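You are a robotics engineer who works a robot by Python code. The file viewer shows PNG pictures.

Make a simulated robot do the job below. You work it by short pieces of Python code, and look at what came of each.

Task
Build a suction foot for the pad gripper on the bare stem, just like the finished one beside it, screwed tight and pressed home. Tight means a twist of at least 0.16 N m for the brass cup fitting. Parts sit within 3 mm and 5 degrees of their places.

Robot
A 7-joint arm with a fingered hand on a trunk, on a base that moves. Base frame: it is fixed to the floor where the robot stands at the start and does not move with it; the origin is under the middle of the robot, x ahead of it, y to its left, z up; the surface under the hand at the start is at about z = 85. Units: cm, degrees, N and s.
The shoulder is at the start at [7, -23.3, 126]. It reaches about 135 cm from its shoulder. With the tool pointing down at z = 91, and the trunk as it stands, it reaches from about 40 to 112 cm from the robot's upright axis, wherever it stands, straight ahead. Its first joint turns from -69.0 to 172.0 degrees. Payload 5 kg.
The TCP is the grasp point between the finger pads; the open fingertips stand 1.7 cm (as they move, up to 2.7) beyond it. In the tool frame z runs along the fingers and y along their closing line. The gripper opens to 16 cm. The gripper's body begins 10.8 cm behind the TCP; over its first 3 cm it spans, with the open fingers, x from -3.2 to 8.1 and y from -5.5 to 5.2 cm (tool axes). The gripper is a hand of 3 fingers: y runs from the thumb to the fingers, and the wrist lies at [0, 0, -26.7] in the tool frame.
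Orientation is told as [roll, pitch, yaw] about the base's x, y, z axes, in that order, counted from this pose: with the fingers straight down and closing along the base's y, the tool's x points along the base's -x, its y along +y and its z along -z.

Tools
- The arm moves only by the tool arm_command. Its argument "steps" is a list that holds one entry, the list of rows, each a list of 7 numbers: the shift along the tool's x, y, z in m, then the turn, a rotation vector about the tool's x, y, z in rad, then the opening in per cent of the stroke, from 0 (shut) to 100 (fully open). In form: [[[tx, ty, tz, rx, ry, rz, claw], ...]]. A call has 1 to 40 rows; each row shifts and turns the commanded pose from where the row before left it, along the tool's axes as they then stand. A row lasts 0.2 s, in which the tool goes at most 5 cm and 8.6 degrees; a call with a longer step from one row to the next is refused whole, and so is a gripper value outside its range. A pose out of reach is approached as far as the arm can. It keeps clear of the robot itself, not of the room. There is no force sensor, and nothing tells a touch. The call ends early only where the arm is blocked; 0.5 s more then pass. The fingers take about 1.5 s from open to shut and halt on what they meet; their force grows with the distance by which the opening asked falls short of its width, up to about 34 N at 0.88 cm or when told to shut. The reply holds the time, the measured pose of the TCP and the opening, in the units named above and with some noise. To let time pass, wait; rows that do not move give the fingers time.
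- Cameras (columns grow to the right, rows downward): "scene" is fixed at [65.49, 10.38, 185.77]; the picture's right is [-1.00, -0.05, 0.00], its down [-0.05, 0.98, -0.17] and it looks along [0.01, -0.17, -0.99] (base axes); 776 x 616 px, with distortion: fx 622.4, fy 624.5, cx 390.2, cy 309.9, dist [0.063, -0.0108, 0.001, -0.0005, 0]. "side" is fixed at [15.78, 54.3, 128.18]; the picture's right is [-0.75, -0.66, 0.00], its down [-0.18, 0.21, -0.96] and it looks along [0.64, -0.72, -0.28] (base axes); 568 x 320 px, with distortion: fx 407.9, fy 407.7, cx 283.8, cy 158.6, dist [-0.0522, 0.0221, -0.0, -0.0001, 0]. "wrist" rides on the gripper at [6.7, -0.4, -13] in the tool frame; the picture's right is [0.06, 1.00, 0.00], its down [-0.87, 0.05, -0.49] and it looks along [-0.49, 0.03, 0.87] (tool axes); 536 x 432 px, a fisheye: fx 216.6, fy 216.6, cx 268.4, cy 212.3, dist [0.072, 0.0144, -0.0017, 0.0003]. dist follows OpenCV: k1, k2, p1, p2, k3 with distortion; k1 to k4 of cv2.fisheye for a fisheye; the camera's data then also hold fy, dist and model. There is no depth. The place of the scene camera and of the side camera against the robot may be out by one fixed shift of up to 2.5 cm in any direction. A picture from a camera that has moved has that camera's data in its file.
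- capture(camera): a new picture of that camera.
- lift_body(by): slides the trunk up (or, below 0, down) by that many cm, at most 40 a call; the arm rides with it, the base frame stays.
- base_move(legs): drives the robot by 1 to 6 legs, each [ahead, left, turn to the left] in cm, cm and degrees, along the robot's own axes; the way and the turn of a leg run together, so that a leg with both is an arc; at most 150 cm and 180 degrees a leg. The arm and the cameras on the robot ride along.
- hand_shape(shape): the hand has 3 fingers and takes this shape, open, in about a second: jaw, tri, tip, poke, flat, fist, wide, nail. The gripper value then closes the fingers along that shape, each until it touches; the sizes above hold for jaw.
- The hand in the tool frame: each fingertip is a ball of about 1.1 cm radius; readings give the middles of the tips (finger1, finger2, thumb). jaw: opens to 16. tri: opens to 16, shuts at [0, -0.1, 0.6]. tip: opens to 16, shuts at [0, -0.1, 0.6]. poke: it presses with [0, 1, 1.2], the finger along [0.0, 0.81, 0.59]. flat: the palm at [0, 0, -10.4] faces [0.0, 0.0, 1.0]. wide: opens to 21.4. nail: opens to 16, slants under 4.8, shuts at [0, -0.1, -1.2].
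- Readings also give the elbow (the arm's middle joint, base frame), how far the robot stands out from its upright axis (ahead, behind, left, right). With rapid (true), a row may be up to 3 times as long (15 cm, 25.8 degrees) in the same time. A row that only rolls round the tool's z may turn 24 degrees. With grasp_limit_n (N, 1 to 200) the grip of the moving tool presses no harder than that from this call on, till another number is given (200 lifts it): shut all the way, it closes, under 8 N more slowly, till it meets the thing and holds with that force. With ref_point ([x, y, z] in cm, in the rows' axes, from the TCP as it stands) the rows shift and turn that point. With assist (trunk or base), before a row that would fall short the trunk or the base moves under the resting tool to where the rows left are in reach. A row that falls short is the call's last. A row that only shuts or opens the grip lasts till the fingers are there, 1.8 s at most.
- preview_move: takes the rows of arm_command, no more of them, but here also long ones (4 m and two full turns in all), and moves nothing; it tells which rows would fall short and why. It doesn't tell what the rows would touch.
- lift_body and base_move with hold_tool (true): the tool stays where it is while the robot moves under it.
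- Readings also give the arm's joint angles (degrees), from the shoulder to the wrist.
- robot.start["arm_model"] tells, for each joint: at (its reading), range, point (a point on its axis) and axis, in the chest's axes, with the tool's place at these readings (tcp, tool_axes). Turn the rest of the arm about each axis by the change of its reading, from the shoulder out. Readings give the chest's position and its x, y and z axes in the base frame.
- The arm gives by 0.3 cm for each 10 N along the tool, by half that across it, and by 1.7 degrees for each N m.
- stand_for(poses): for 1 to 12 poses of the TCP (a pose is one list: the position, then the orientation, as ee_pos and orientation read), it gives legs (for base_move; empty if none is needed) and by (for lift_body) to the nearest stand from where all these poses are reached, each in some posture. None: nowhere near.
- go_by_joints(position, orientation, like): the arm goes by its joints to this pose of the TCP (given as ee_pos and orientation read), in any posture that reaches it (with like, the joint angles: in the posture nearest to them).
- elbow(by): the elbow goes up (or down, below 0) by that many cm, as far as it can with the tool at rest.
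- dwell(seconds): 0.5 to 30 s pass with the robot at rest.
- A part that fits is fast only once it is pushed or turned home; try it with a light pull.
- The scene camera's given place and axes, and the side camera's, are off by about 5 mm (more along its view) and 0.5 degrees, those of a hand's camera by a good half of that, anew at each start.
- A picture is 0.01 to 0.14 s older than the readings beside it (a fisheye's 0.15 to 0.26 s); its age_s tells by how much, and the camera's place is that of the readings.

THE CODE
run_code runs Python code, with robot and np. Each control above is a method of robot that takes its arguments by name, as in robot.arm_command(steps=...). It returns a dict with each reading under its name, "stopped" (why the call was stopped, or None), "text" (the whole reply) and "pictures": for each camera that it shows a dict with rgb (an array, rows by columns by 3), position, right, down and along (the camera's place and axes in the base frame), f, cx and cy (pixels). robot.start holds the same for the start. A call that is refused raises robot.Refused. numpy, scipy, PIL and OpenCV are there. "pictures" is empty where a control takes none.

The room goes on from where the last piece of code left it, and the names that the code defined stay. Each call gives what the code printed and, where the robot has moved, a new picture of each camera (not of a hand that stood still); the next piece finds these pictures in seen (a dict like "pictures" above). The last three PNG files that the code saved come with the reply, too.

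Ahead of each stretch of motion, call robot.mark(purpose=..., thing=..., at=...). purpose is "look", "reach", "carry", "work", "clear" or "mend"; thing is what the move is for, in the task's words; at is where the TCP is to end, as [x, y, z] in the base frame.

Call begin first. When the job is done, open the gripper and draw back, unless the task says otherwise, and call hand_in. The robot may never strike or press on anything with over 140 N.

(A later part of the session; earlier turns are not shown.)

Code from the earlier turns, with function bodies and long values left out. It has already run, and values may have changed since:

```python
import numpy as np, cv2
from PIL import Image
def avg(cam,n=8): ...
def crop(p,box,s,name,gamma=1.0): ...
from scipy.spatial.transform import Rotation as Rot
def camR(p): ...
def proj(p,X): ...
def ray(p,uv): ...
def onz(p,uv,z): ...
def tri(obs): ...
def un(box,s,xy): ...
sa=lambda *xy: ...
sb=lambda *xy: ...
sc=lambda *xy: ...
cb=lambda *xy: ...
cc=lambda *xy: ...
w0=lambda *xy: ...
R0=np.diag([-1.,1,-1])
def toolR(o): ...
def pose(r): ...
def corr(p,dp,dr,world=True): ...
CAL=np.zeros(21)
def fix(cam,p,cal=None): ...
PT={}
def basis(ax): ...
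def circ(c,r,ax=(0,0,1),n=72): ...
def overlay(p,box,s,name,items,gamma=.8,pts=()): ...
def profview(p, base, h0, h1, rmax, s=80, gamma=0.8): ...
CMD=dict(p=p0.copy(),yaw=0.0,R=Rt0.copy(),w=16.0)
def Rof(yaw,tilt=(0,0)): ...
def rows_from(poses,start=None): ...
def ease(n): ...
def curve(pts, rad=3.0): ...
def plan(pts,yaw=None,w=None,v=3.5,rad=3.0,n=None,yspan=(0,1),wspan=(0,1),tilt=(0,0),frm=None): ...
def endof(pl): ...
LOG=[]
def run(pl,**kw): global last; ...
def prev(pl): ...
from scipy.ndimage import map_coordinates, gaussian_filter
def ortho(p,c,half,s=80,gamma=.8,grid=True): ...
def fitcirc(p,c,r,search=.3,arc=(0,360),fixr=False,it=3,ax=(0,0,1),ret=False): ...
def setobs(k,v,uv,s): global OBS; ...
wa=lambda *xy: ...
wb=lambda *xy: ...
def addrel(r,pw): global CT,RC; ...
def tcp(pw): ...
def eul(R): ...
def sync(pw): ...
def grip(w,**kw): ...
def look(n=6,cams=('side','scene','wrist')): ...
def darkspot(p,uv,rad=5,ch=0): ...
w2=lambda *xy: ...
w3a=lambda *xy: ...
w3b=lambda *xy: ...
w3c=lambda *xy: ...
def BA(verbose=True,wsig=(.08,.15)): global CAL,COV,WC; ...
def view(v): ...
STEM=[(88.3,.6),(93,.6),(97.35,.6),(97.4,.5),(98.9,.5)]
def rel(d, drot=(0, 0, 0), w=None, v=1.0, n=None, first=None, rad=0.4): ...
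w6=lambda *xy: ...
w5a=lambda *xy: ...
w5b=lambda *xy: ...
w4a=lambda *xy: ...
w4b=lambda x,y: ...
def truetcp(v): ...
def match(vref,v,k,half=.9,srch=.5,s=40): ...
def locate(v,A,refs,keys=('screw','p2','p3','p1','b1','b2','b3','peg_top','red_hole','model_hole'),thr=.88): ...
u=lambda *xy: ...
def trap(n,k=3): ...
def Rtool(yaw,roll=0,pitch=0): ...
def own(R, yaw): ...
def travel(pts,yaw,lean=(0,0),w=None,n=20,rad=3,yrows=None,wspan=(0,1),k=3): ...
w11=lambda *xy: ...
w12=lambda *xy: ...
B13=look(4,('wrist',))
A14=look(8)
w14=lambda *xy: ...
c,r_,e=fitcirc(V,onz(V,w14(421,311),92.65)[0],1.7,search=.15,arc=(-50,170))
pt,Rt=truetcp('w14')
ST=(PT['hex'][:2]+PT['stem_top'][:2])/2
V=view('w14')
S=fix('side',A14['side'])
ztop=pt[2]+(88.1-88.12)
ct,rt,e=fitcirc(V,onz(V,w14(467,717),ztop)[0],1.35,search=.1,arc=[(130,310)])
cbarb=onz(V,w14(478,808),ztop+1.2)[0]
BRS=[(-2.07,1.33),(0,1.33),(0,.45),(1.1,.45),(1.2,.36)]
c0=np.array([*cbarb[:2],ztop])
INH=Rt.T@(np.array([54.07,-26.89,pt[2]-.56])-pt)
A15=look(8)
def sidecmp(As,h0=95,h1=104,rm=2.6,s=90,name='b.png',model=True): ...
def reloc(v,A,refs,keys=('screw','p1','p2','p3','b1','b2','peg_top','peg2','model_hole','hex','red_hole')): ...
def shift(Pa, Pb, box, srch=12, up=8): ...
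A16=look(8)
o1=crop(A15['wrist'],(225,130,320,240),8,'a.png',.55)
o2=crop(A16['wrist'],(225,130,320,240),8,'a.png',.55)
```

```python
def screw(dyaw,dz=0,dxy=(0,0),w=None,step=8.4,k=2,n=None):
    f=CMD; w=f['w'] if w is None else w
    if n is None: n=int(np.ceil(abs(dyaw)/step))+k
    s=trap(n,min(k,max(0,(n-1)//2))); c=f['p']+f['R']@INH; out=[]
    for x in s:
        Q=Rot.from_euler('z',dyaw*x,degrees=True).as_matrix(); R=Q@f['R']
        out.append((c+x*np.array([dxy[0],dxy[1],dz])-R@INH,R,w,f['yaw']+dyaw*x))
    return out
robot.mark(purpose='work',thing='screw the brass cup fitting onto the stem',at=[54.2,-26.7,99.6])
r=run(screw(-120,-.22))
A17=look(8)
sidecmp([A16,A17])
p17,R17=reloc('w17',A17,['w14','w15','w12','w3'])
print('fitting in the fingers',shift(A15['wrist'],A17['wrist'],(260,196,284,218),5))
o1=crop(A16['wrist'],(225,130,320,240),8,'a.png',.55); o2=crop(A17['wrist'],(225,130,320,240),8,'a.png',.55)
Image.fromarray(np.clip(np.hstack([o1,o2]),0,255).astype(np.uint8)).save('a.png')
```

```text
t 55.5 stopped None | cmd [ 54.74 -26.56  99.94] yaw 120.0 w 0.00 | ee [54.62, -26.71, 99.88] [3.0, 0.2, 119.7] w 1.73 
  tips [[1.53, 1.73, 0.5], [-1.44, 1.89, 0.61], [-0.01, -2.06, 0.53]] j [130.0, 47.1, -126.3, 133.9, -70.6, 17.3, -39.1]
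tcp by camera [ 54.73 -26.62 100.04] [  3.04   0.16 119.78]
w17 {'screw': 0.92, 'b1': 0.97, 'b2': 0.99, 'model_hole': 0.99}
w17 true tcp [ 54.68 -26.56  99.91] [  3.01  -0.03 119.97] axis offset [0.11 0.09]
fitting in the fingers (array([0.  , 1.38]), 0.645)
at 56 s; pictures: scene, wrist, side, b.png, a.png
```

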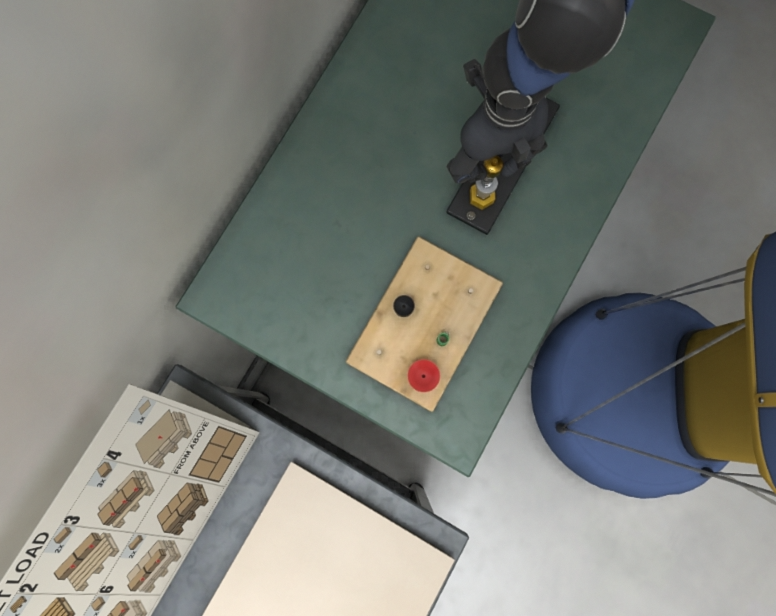

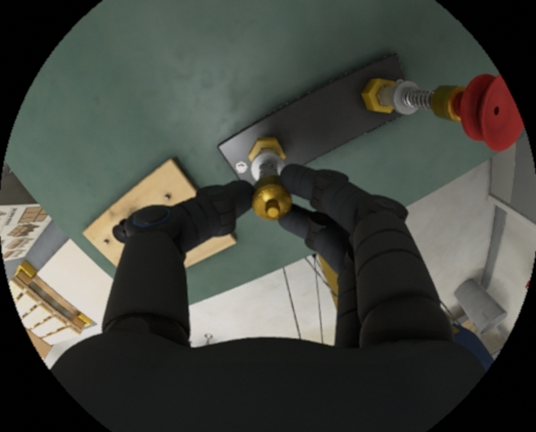

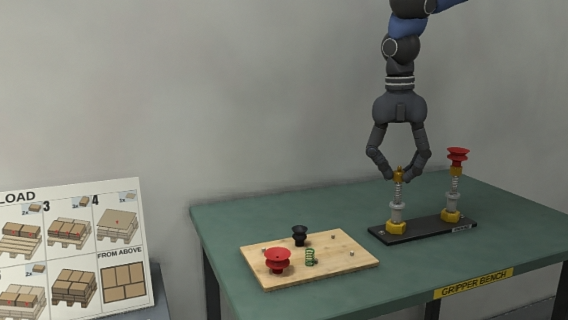

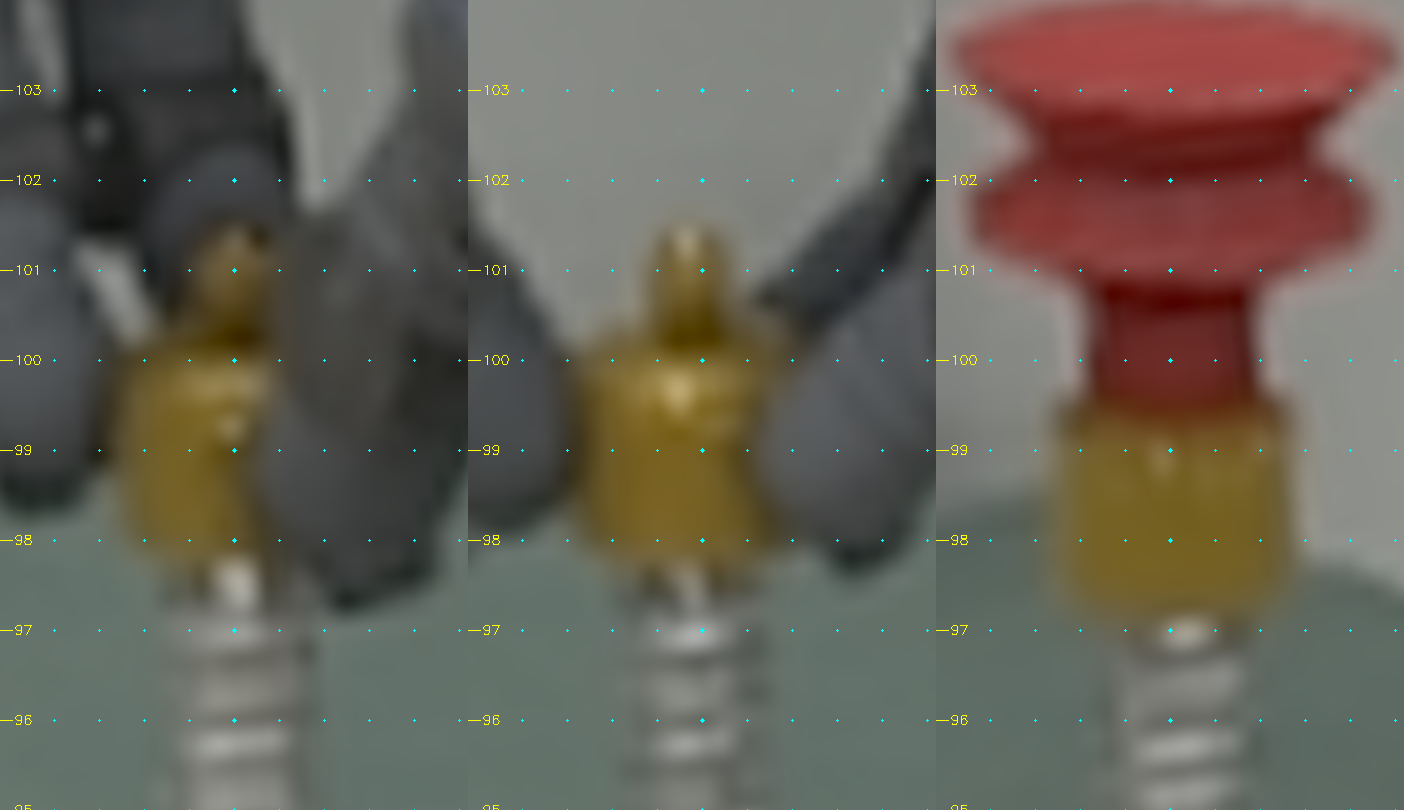

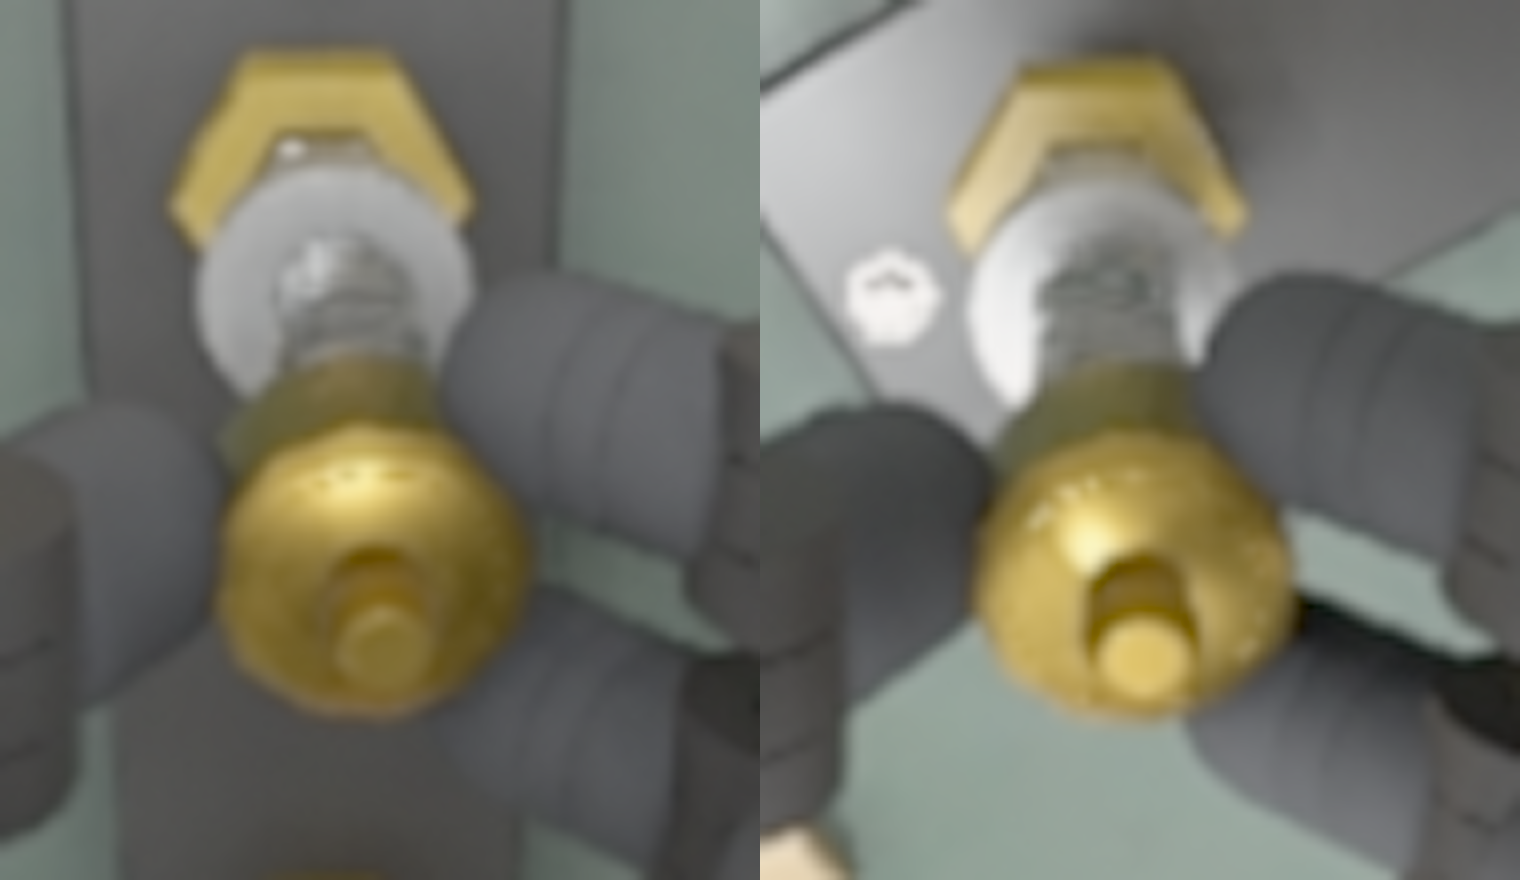

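```python
def screw(dyaw,dz=0,dxy=(0,0),w=None,step=8.4,k=2,n=None,early=1.0):
    f=CMD; w=f['w'] if w is None else w
    if n is None: n=int(np.ceil(abs(dyaw)/step))+k
    s=trap(n,min(k,max(0,(n-1)//2))); c=f['p']+f['R']@INH; out=[]
    for x in s:
        R=Rot.from_euler('z',dyaw*x,degrees=True).as_matrix()@f['R']; e=min(1,x/early)
        out.append((c+np.array([dxy[0]*e,dxy[1]*e,dz*x])-R@INH,R,w,f['yaw']+dyaw*x))
    return out
r=run(screw(-203,-.10,(-.11,-.03),early=.25))
A18=look(8)
sidecmp([A17,A18])
p18,R18=reloc('w18',A18,['w14','w17','w12','w3','w4'])
o1=crop(A17['wrist'],(225,130,320,240),8,'a.png',.55); o2=crop(A18['wrist'],(225,130,320,240),8,'a.png',.55)
Image.fromarray(np.clip(np.hstack([o1,o2]),0,255).astype(np.uint8)).save('a.png')
print(last['text'])
```

```text
t 61.5 stopped None | cmd [ 53.93 -26.61  99.84] yaw -83.0 w 0.00 | ee [53.85, -26.76, 99.76] [3.0, -0.1, -83.0] w 1.94 
  tips [[1.53, 1.73, 0.5], [-1.45, 2.0, 0.62], [-0.03, -2.03, 0.34]] j [128.2, 51.3, -122.6, 138.3, -71.5, 11.0, 165.7]
tcp by camera [ 53.82 -26.71  99.83] [  2.95  -0.21 -83.04]
w18 {'screw': 0.97, 'p2': 0.97, 'p3': 0.9, 'b1': 0.99, 'b2': 0.99, 'peg_top': 0.97}
w18 true tcp [ 53.82 -26.67  99.87] [  2.87  -0.27 -83.12] axis offset [-0.05 -0.01]
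t: 61.5
ee_pos: [53.85, -26.76, 99.76]
orientation: [3.0, -0.1, -83.0]
width: 1.94
shape: jaw
fingertips: [[1.53, 1.73, 0.5], [-1.45, 2.0, 0.62], [-0.03, -2.03, 0.34]]
joint angles: [128.2, 51.3, -122.6, 138.3, -71.5, 11.0, 165.7]
elbow: [37.73, -64.91, 147.97]
joints allow a turn about the tool's z of: [0.0, -330.0]
trunk travel left (down, up): [-65.0, 29.0]
robot x, y, heading: [0.18, -0.09, 0.1]
stands out: [61.0, 28.0, 28.0, 75.2]
chest position: [0.45, -0.69, 126.22]
chest axes: [[1.0, 0.0001, -0.0034], [-0.0001, 1.0, 0.0047], [0.0034, -0.0047, 1.0]]
at 62 s; pictures: scene, wrist, side, b.png, a.png
```

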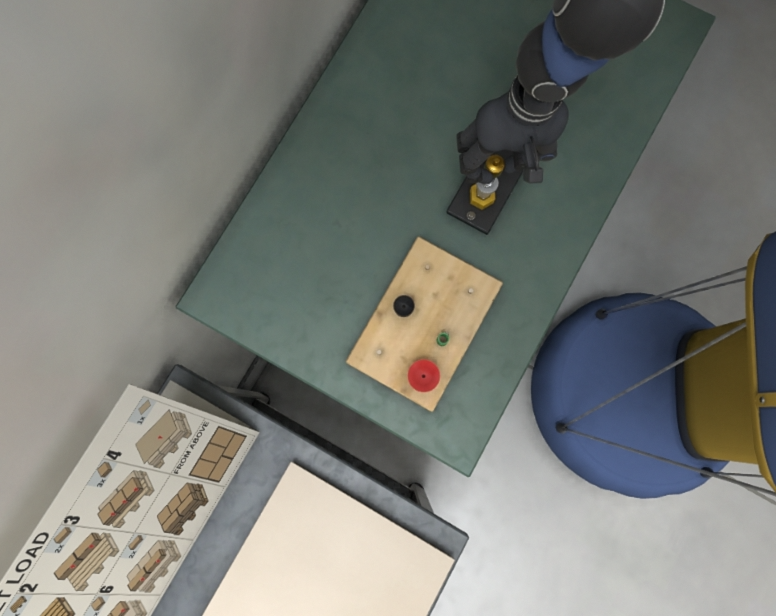

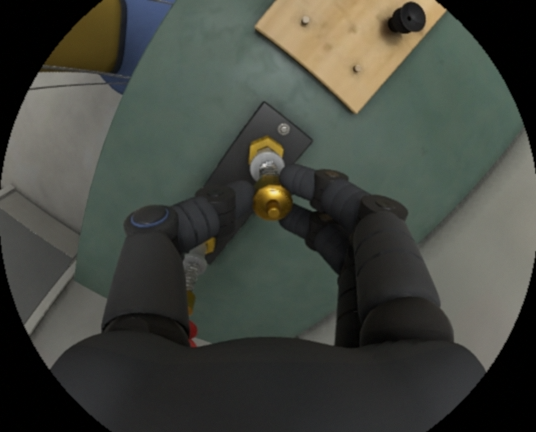

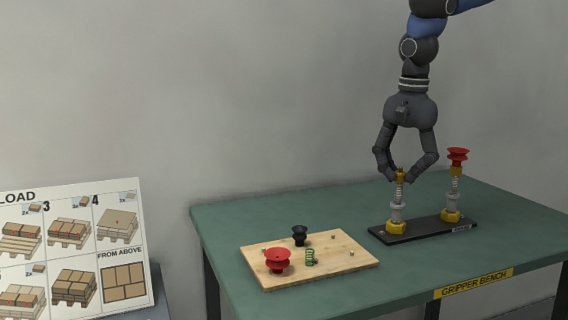

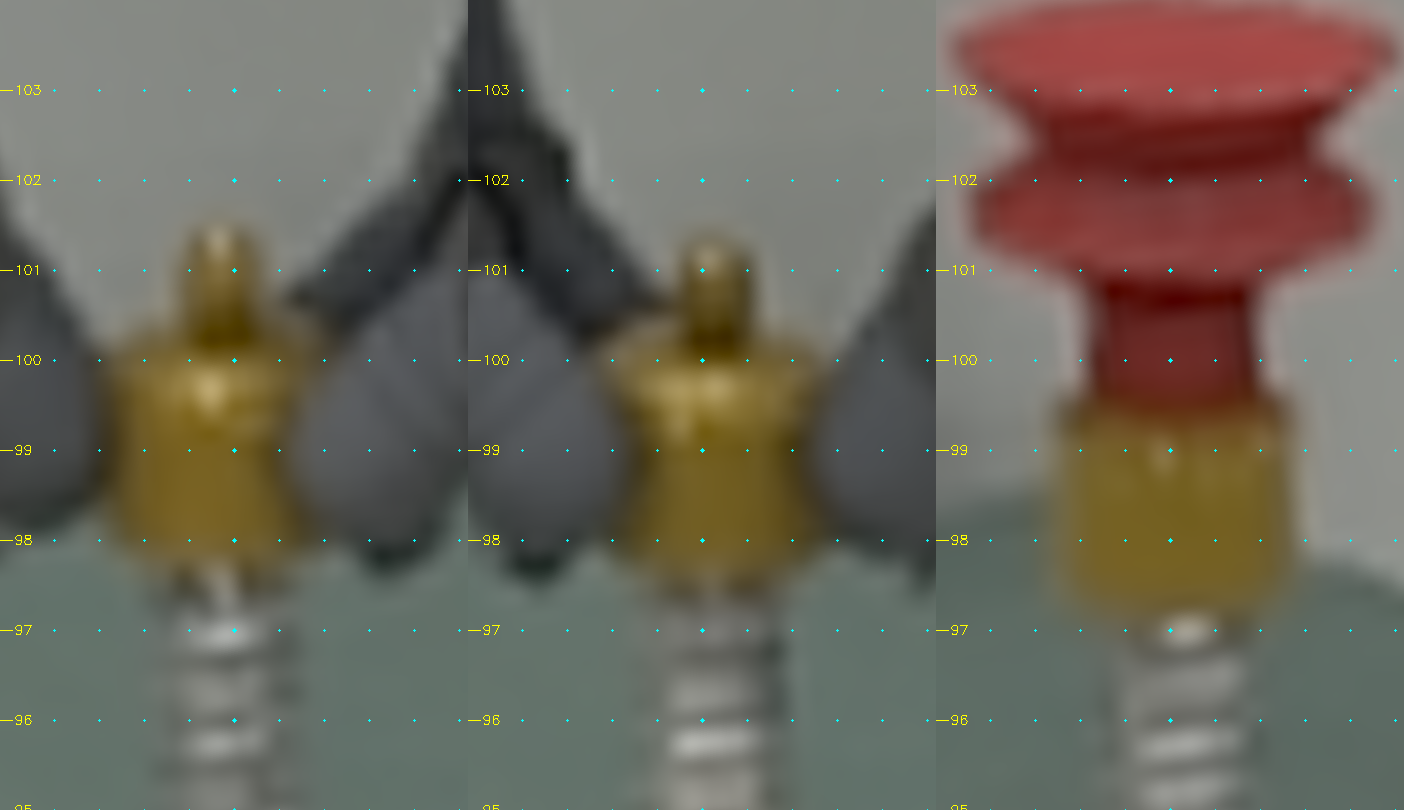

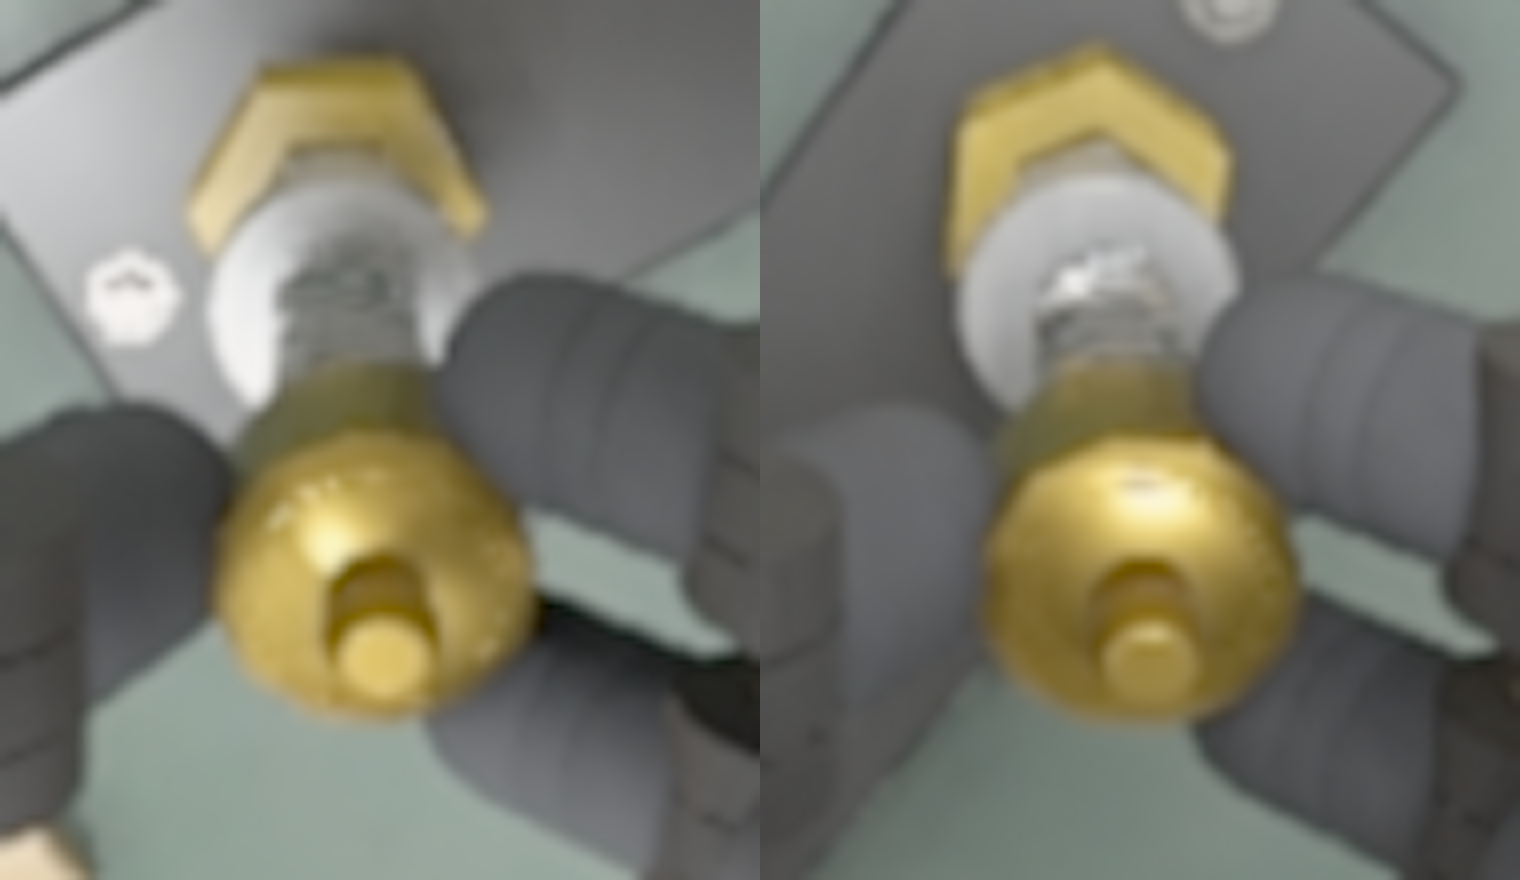

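```python
cpiv=CMD['p']+CMD['R']@INH+np.array([.035,.03,0]); print('pivot',cpiv)
INH=np.array([-.10,.21,.58])
def back(yaw1,c,w,fast=20.):
    # slow first and last rows take up the small shift and lean; the rows between only roll
    f=CMD; tot=yaw1-f['yaw']; head=[4.,7.5]; tail=[7.5,4.]; mid=tot-sum(head)-sum(tail)-2*14; m=int(np.ceil(mid/fast))
    out=[]; y=f['yaw']; l0=own(f['R'],y); pm=np.array([c[0],c[1],c[2]+INH[2]]); Rv=lambda y,l:Rot.from_euler('z',y,degrees=True).as_matrix()@Rot.from_rotvec(l).as_matrix()@R0
    for i,d in enumerate(head):
        y+=d; a=(i+1)/2; out.append((f['p']+(pm-f['p'])*a,Rv(y,l0*(1-a)),w,y))
    for d in [14]+[mid/m]*m+[14]:
        y+=d; out.append((pm,Rv(y,np.zeros(3)),w,y))
    for i,d in enumerate(tail):
        y+=d; R=Rv(y,np.zeros(3)); a=(i+1)/2; out.append((pm+(c-R@INH-pm)*a,R,w,y))
    return out
def run(pl,rows=None,**kw):
    global last
    rows=rows_from([x[:3] for x in pl]) if rows is None else rows
    rows=[[0.0 if abs(v)<1e-9 else float(v) for v in row] for row in rows]
    r=robot.arm_command(steps=[rows],**kw)
    CMD.update(endof(pl)); last=r; LOG.append((dict(CMD),{k:v for k,v in r.items() if k!='pictures'}))
    print('t',r['t'],'stopped',r['stopped'],'| cmd',CMD['p'],'yaw %.1f w %.2f'%(CMD['yaw'],CMD['w']),'| ee',r['ee_pos'],r['orientation'],'w',r['width'],'\n  tips',r['fingertips'],'j',r['joint angles'])
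    return r
r=grip(3.3)
r=run(back(246,cpiv,3.3))
A19=look(8)
sidecmp([A18,A19])
p19,R19=reloc('w19',A19,['w14','w15','w18'])
o1=crop(A16['wrist'],(225,130,320,240),8,'a.png',.55); o2=crop(A19['wrist'],(225,130,320,240),8,'a.png',.55)
Image.fromarray(np.clip(np.hstack([o1,o2]),0,255).astype(np.uint8)).save('a.png')
```

```text
pivot [ 54.32 -26.64  99.28]
t 62.8 stopped None | cmd [ 53.93 -26.61  99.84] yaw -83.0 w 3.30 | ee [53.86, -26.75, 99.75] [2.8, -0.1, -82.9] w 3.23 
  tips [[1.48, 2.69, 0.73], [-1.51, 2.66, 0.6], [0.02, -2.75, 0.53]] j [128.1, 51.2, -122.6, 138.3, -71.6, 11.0, 165.6]
t 67.3 stopped None | cmd [ 54.16 -26.46  99.86] yaw 246.0 w 3.30 | ee [54.17, -26.44, 99.8] [0.3, 0.0, -114.3] w 3.16 
  tips [[1.48, 2.69, 0.73], [-1.53, 2.72, 0.56], [0.02, -2.75, 0.53]] j [131.5, 48.5, -127.9, 136.5, -67.9, 14.1, -163.8]
tcp by camera [ 54.17 -26.52  99.75] [   0.28    0.08 -114.31]
w19 {'screw': 0.97, 'p2': 0.99, 'p3': 0.88, 'b1': 1.0, 'b2': 1.0, 'peg_top': 0.99, 'hex': 0.93}
w19 true tcp [ 54.12 -26.49  99.73] [   0.18    0.1  -114.33] axis offset [0.05 0.07]
at 67 s; pictures: scene, wrist, side, b.png, a.png
```

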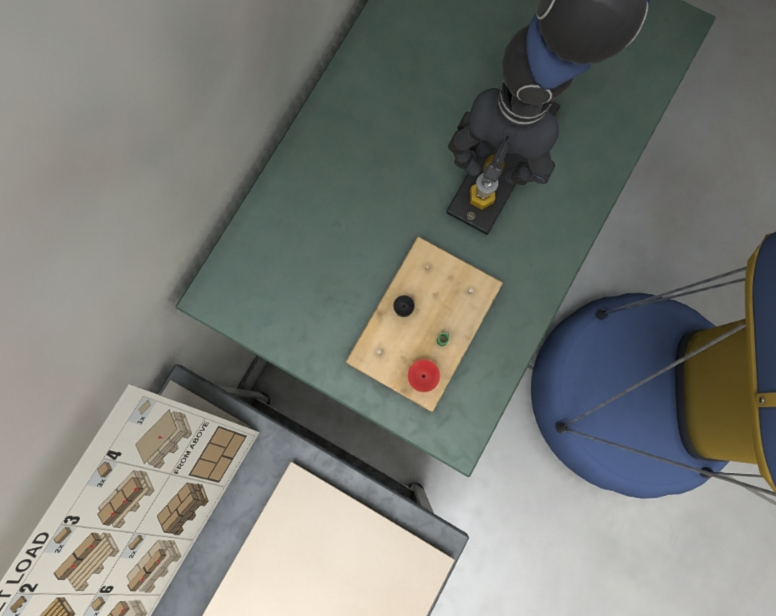

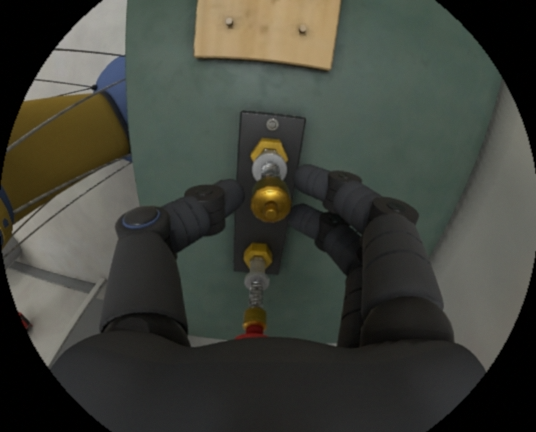

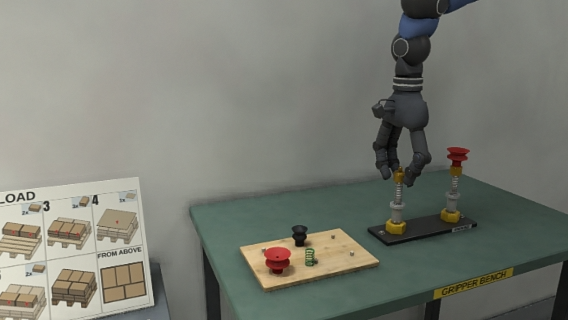

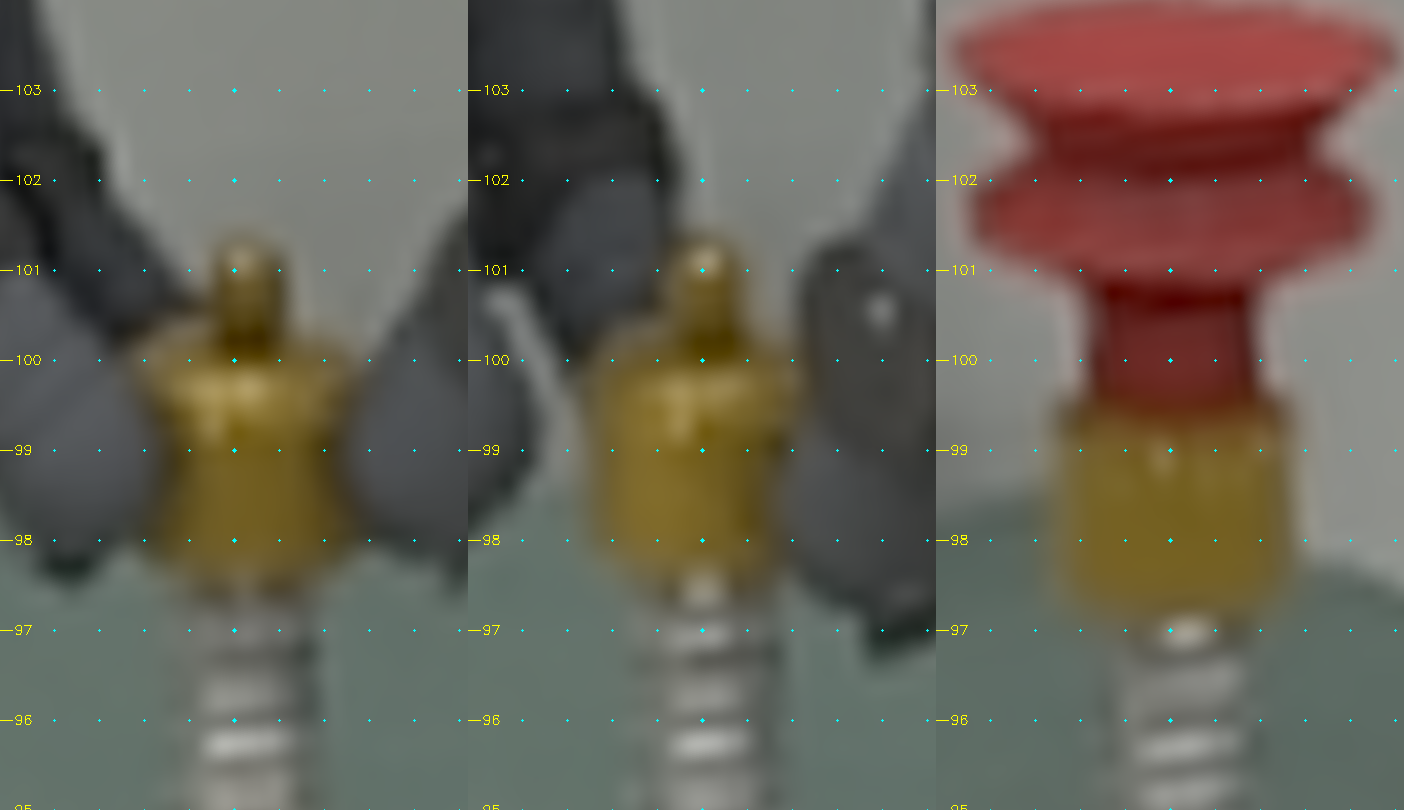

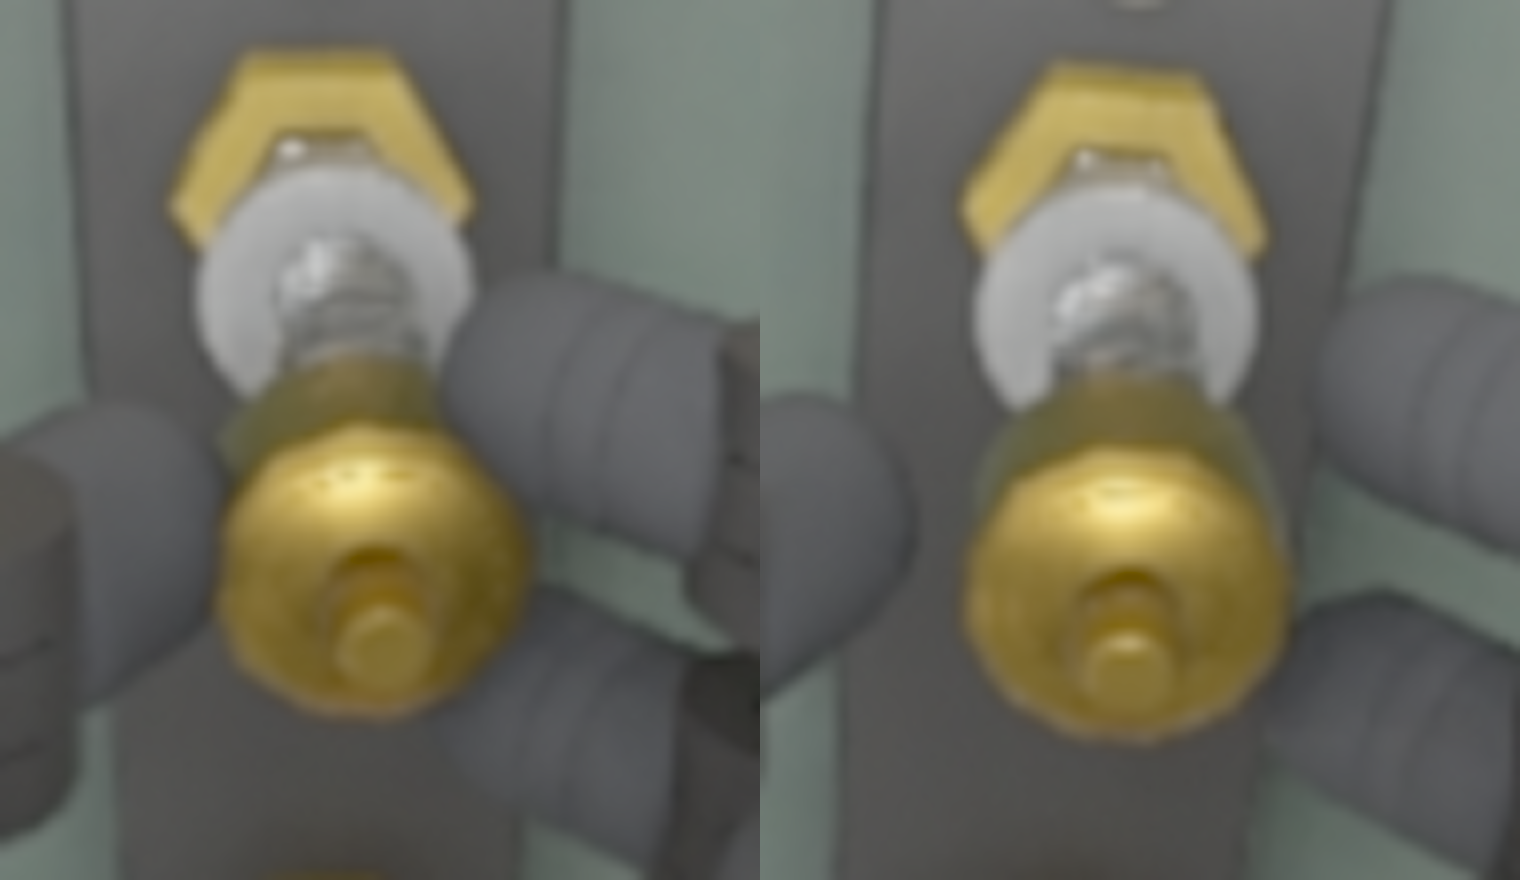

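```python
def roll(angles,dz=0,dxy=(0,0),**kw):
    # clockwise rolls about the fitting's axis; small shifts ride on the slow rows
    angles=np.array(angles,float); slow=np.abs(angles)<=8.5; f=CMD; c=f['p']+f['R']@INH; R=f['R']; y=f['yaw']; rows=[]
    fz=slow/slow.sum(); first=slow&(np.arange(len(angles))<2); fx=first/max(first.sum(),1)
    for a,kz,kx in zip(angles,fz,fx):
        d=np.array([dxy[0]*kx,dxy[1]*kx,dz*kz]); rows.append([*(R.T@d/100),0,0,np.radians(a),f['w']/16*100]); c=c+d; R=R@Rot.from_euler('z',a,degrees=True).as_matrix(); y-=a
    return run([(c-R@INH,R,f['w'],y)],rows=rows,ref_point=INH.tolist(),**kw)
r=grip(0,grasp_limit_n=10)
G20=look(4,('wrist',))
ang=[4,8]+[12]+[15]*9+[8.5]+[15]*9+[12,8,4]; print(sum(ang))
r=roll(ang,-.17,(-.04,-.05))
A20=look(8)
sidecmp([A19,A20])
p20,R20=reloc('w20',A20,['w18','w14'])
o1=crop(G20['wrist'],(225,130,320,240),8,'a.png',.55); o2=crop(A20['wrist'],(225,130,320,240),8,'a.png',.55)
Image.fromarray(np.clip(np.hstack([o1,o2]),0,255).astype(np.uint8)).save('a.png')
```

```text
t 68.4 stopped None | cmd [ 54.16 -26.46  99.86] yaw 246.0 w 0.00 | ee [54.18, -26.48, 99.76] [0.2, 0.1, -114.3] w 1.48 
  tips [[1.53, 1.74, 0.7], [-1.51, 2.01, 0.75], [0.0, -2.02, 0.51]] j [131.5, 48.5, -128.0, 136.5, -67.9, 14.1, -163.9]
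tcp by camera [ 54.17 -26.54  99.71] [   0.22    0.1  -114.31]
326.5
t 74.4 stopped None | cmd [ 54.05 -26.63  99.69] yaw -80.5 w 0.00 | ee [54.0, -26.63, 99.68] [0.3, -0.1, -80.7] w 1.43 
  tips [[1.43, 1.68, 0.66], [-1.5, 1.99, 0.73], [0.0, -2.02, 0.51]] j [127.5, 50.5, -122.2, 136.6, -72.3, 13.8, 162.3]
tcp by camera [ 54.15 -26.69  99.56] [  0.36  -0.07 -80.75]
w20 {'screw': 0.97, 'p2': 1.0, 'b1': 1.0, 'b2': 1.0, 'peg_top': 0.98}
w20 true tcp [ 54.   -26.66  99.56] [  0.19   0.   -80.7 ] axis offset [0.   0.02]
at 74 s; pictures: scene, wrist, side, b.png, a.png
```

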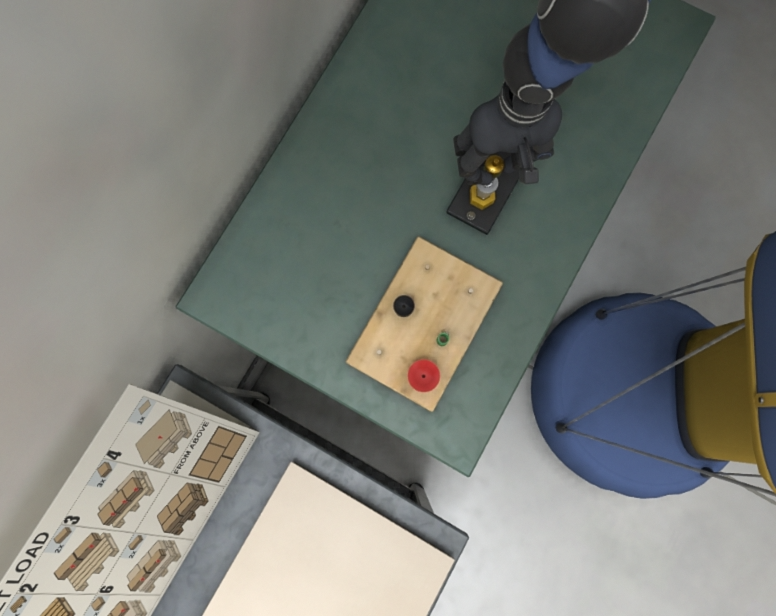

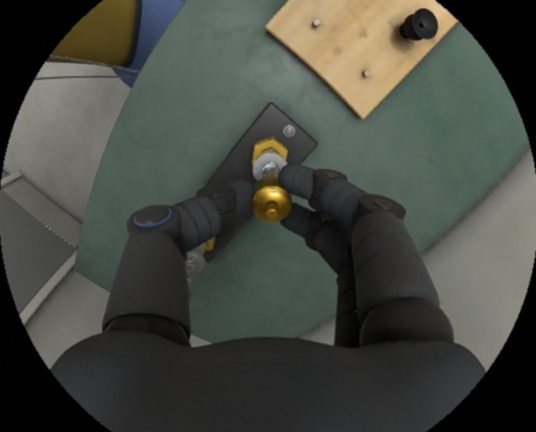

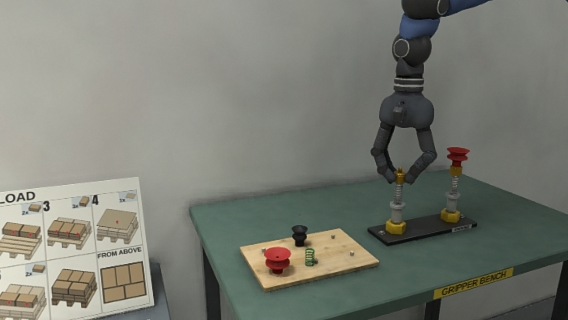

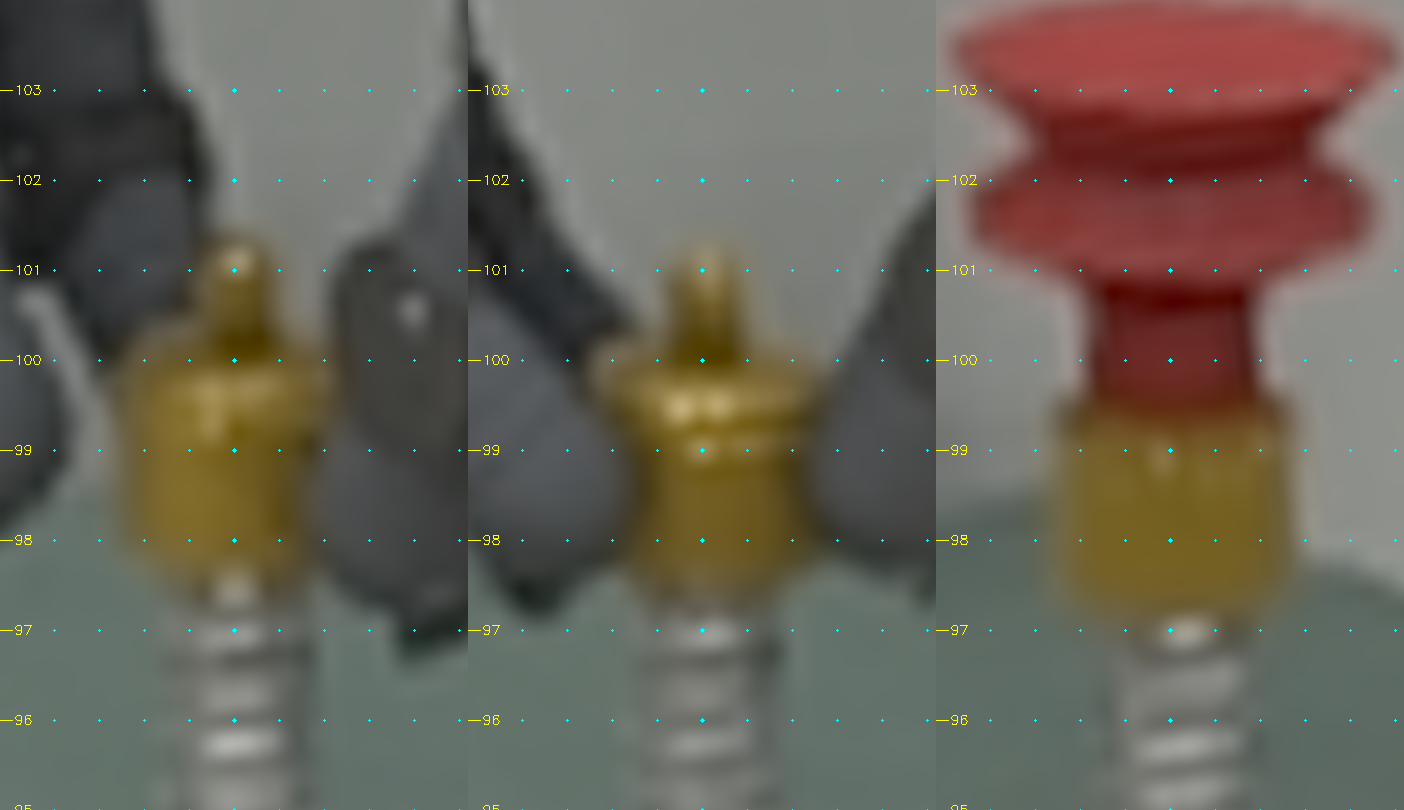

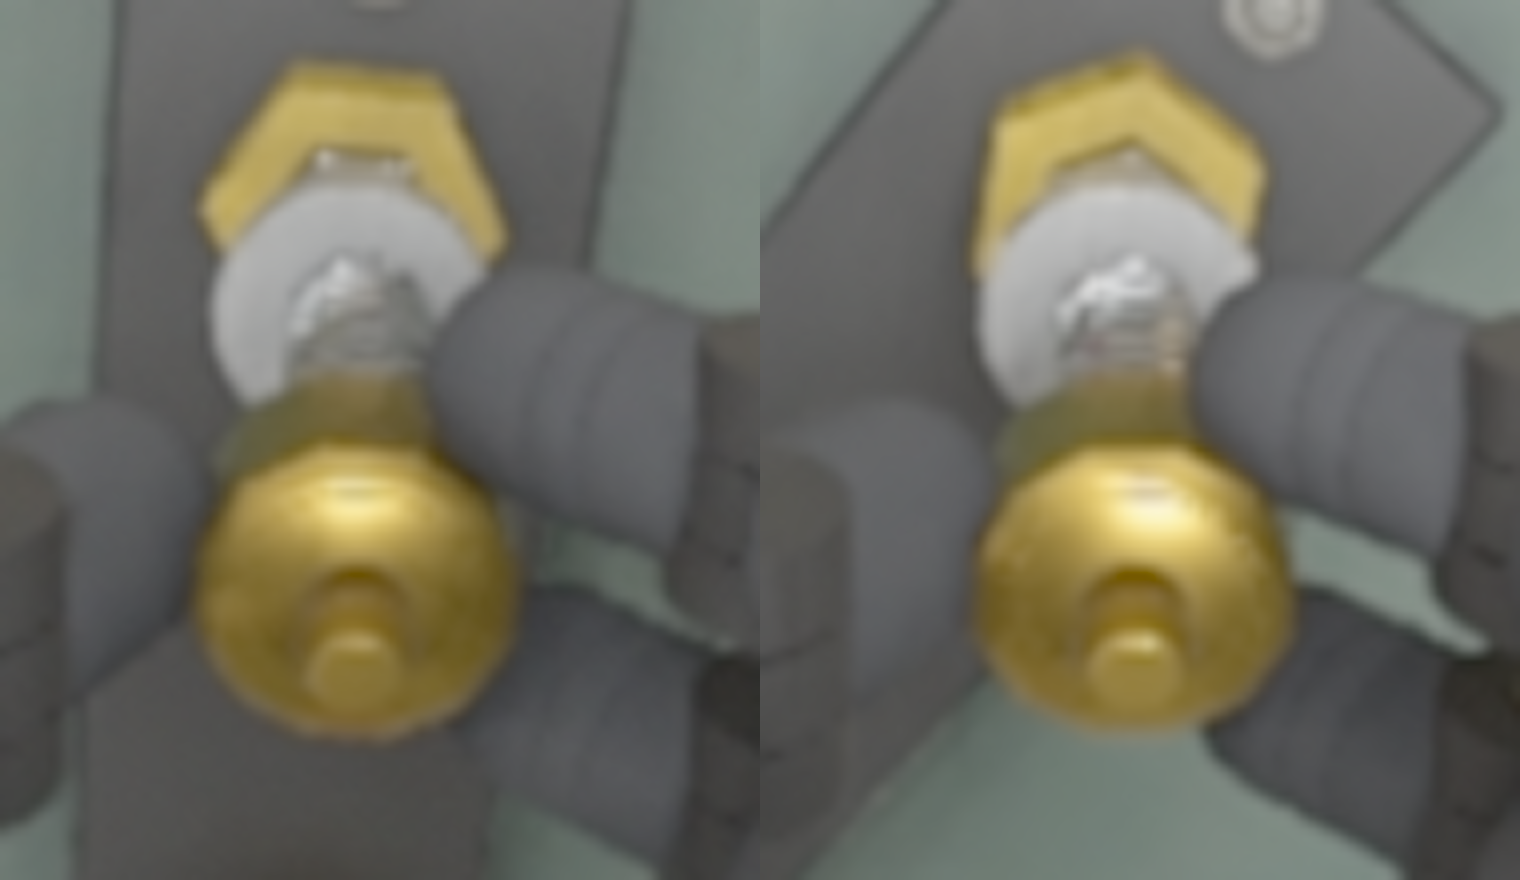

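```python
def facets(pw,show=False):
    # phase of the 12-sided outline of the fitting, in the hand's frame (deg, modulo 30)
    V=fix('wrist',pw); p,R=tcp(pw); src=pw['f32']; yel=(src[...,0]+src[...,1])/2-src[...,2]
    m=np.zeros_like(yel); m[185:228,245:298]=1
    q=dict(V); Rz=R; q['position']=R.T@(V['position']-p); M=camR(V)@R; q['right'],q['down'],q['along']=M
    th=np.radians(np.arange(0,360,2.)); D=np.c_[np.cos(th),np.sin(th),0*th]; rs=np.linspace(1.05,1.6,56); c=np.array([-.12,.25,-.12])
    for it in range(3):
        uv=proj(q,(c+D[:,None]*rs[None,:,None]).reshape(-1,3))
        lum=map_coordinates(src.mean(2),[uv[:,1],uv[:,0]],order=3).reshape(len(th),-1); ye=map_coordinates(yel,[uv[:,1],uv[:,0]],order=3).reshape(len(th),-1)
        g=-np.gradient(gaussian_filter(ye,(0.8,2)),axis=1); w=np.clip(g-.5*g.max(1,keepdims=True),0,None)**2; re=(w*rs).sum(1)/np.maximum(w.sum(1),1e-9)
        A=np.c_[np.ones_like(th),np.cos(th),np.sin(th)]; k=np.linalg.lstsq(A,re,rcond=None)[0]; c[:2]+=k[1:]
    d=re-gaussian_filter(re,6,mode='wrap'); d=np.clip(d,-.05,.05); z=(d*np.exp(12j*th)).mean()*2
    return round(np.degrees(np.angle(z))/12%30,1),round(abs(z),3),c[:2].round(2).tolist()
for nm,A in[('14',A14),('15',A15),('16',A16),('17',A17),('18',A18),('19',A19),('G20',G20),('20',A20)]: print(nm,facets(A['wrist']))
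cpiv=CMD['p']+CMD['R']@INH; print(cpiv)
r=grip(3.2)
r=run(back(247,cpiv,3.2))
F21=look(6)
r=grip(0,grasp_limit_n=10)
G21=look(6)
print(facets(F21['wrist']),facets(G21['wrist']))
sidecmp([A19,F21])
```

```text
14 (np.float64(20.4), np.float64(0.01), [-0.01, 0.28])
15 (np.float64(19.4), np.float64(0.012), [-0.01, 0.28])
16 (np.float64(19.8), np.float64(0.012), [-0.02, 0.29])
17 (np.float64(18.6), np.float64(0.009), [-0.05, 0.32])
18 (np.float64(17.3), np.float64(0.01), [-0.11, 0.36])
19 (np.float64(16.2), np.float64(0.012), [-0.24, 0.26])
G20 (np.float64(15.4), np.float64(0.01), [-0.22, 0.17])
20 (np.float64(12.1), np.float64(0.011), [-0.19, 0.31])
[ 54.28 -26.69  99.11]
t 75.6 stopped None | cmd [ 54.05 -26.63  99.69] yaw -80.5 w 3.20 | ee [54.0, -26.76, 99.94] [0.3, -0.1, -80.7] w 3.08 
  tips [[1.51, 2.71, 0.64], [-1.52, 2.65, 0.6], [-0.07, -2.77, 0.5]] j [127.6, 50.6, -122.2, 136.6, -72.3, 13.9, 162.3]
t 80.1 stopped None | cmd [ 54.12 -26.52  99.69] yaw 247.0 w 3.20 | ee [54.02, -26.46, 99.87] [0.4, -0.2, -113.3] w 3.12 
  tips [[1.51, 2.71, 0.64], [-1.52, 2.65, 0.6], [-0.07, -2.77, 0.5]] j [132.1, 48.1, -128.3, 136.6, -67.8, 14.4, -164.6]
tcp by camera [ 54.06 -26.48  99.85] [   0.39   -0.17 -113.25]
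t 81.2 stopped None | cmd [ 54.12 -26.52  99.69] yaw 247.0 w 0.00 | ee [54.04, -26.51, 99.88] [0.3, -0.1, -113.2] w 1.88 
  tips [[1.49, 1.87, 0.57], [-1.48, 2.27, 0.57], [-0.03, -2.09, 0.51]] j [132.1, 48.1, -128.3, 136.5, -67.8, 14.5, -164.7]
tcp by camera [ 53.96 -26.63  99.76] [   0.38   -0.15 -113.28]
(np.float64(8.5), np.float64(0.013), [-0.09, 0.3]) (np.float64(7.9), np.float64(0.013), [-0.16, 0.26])
at 81 s; pictures: scene, wrist, side, b.png
```

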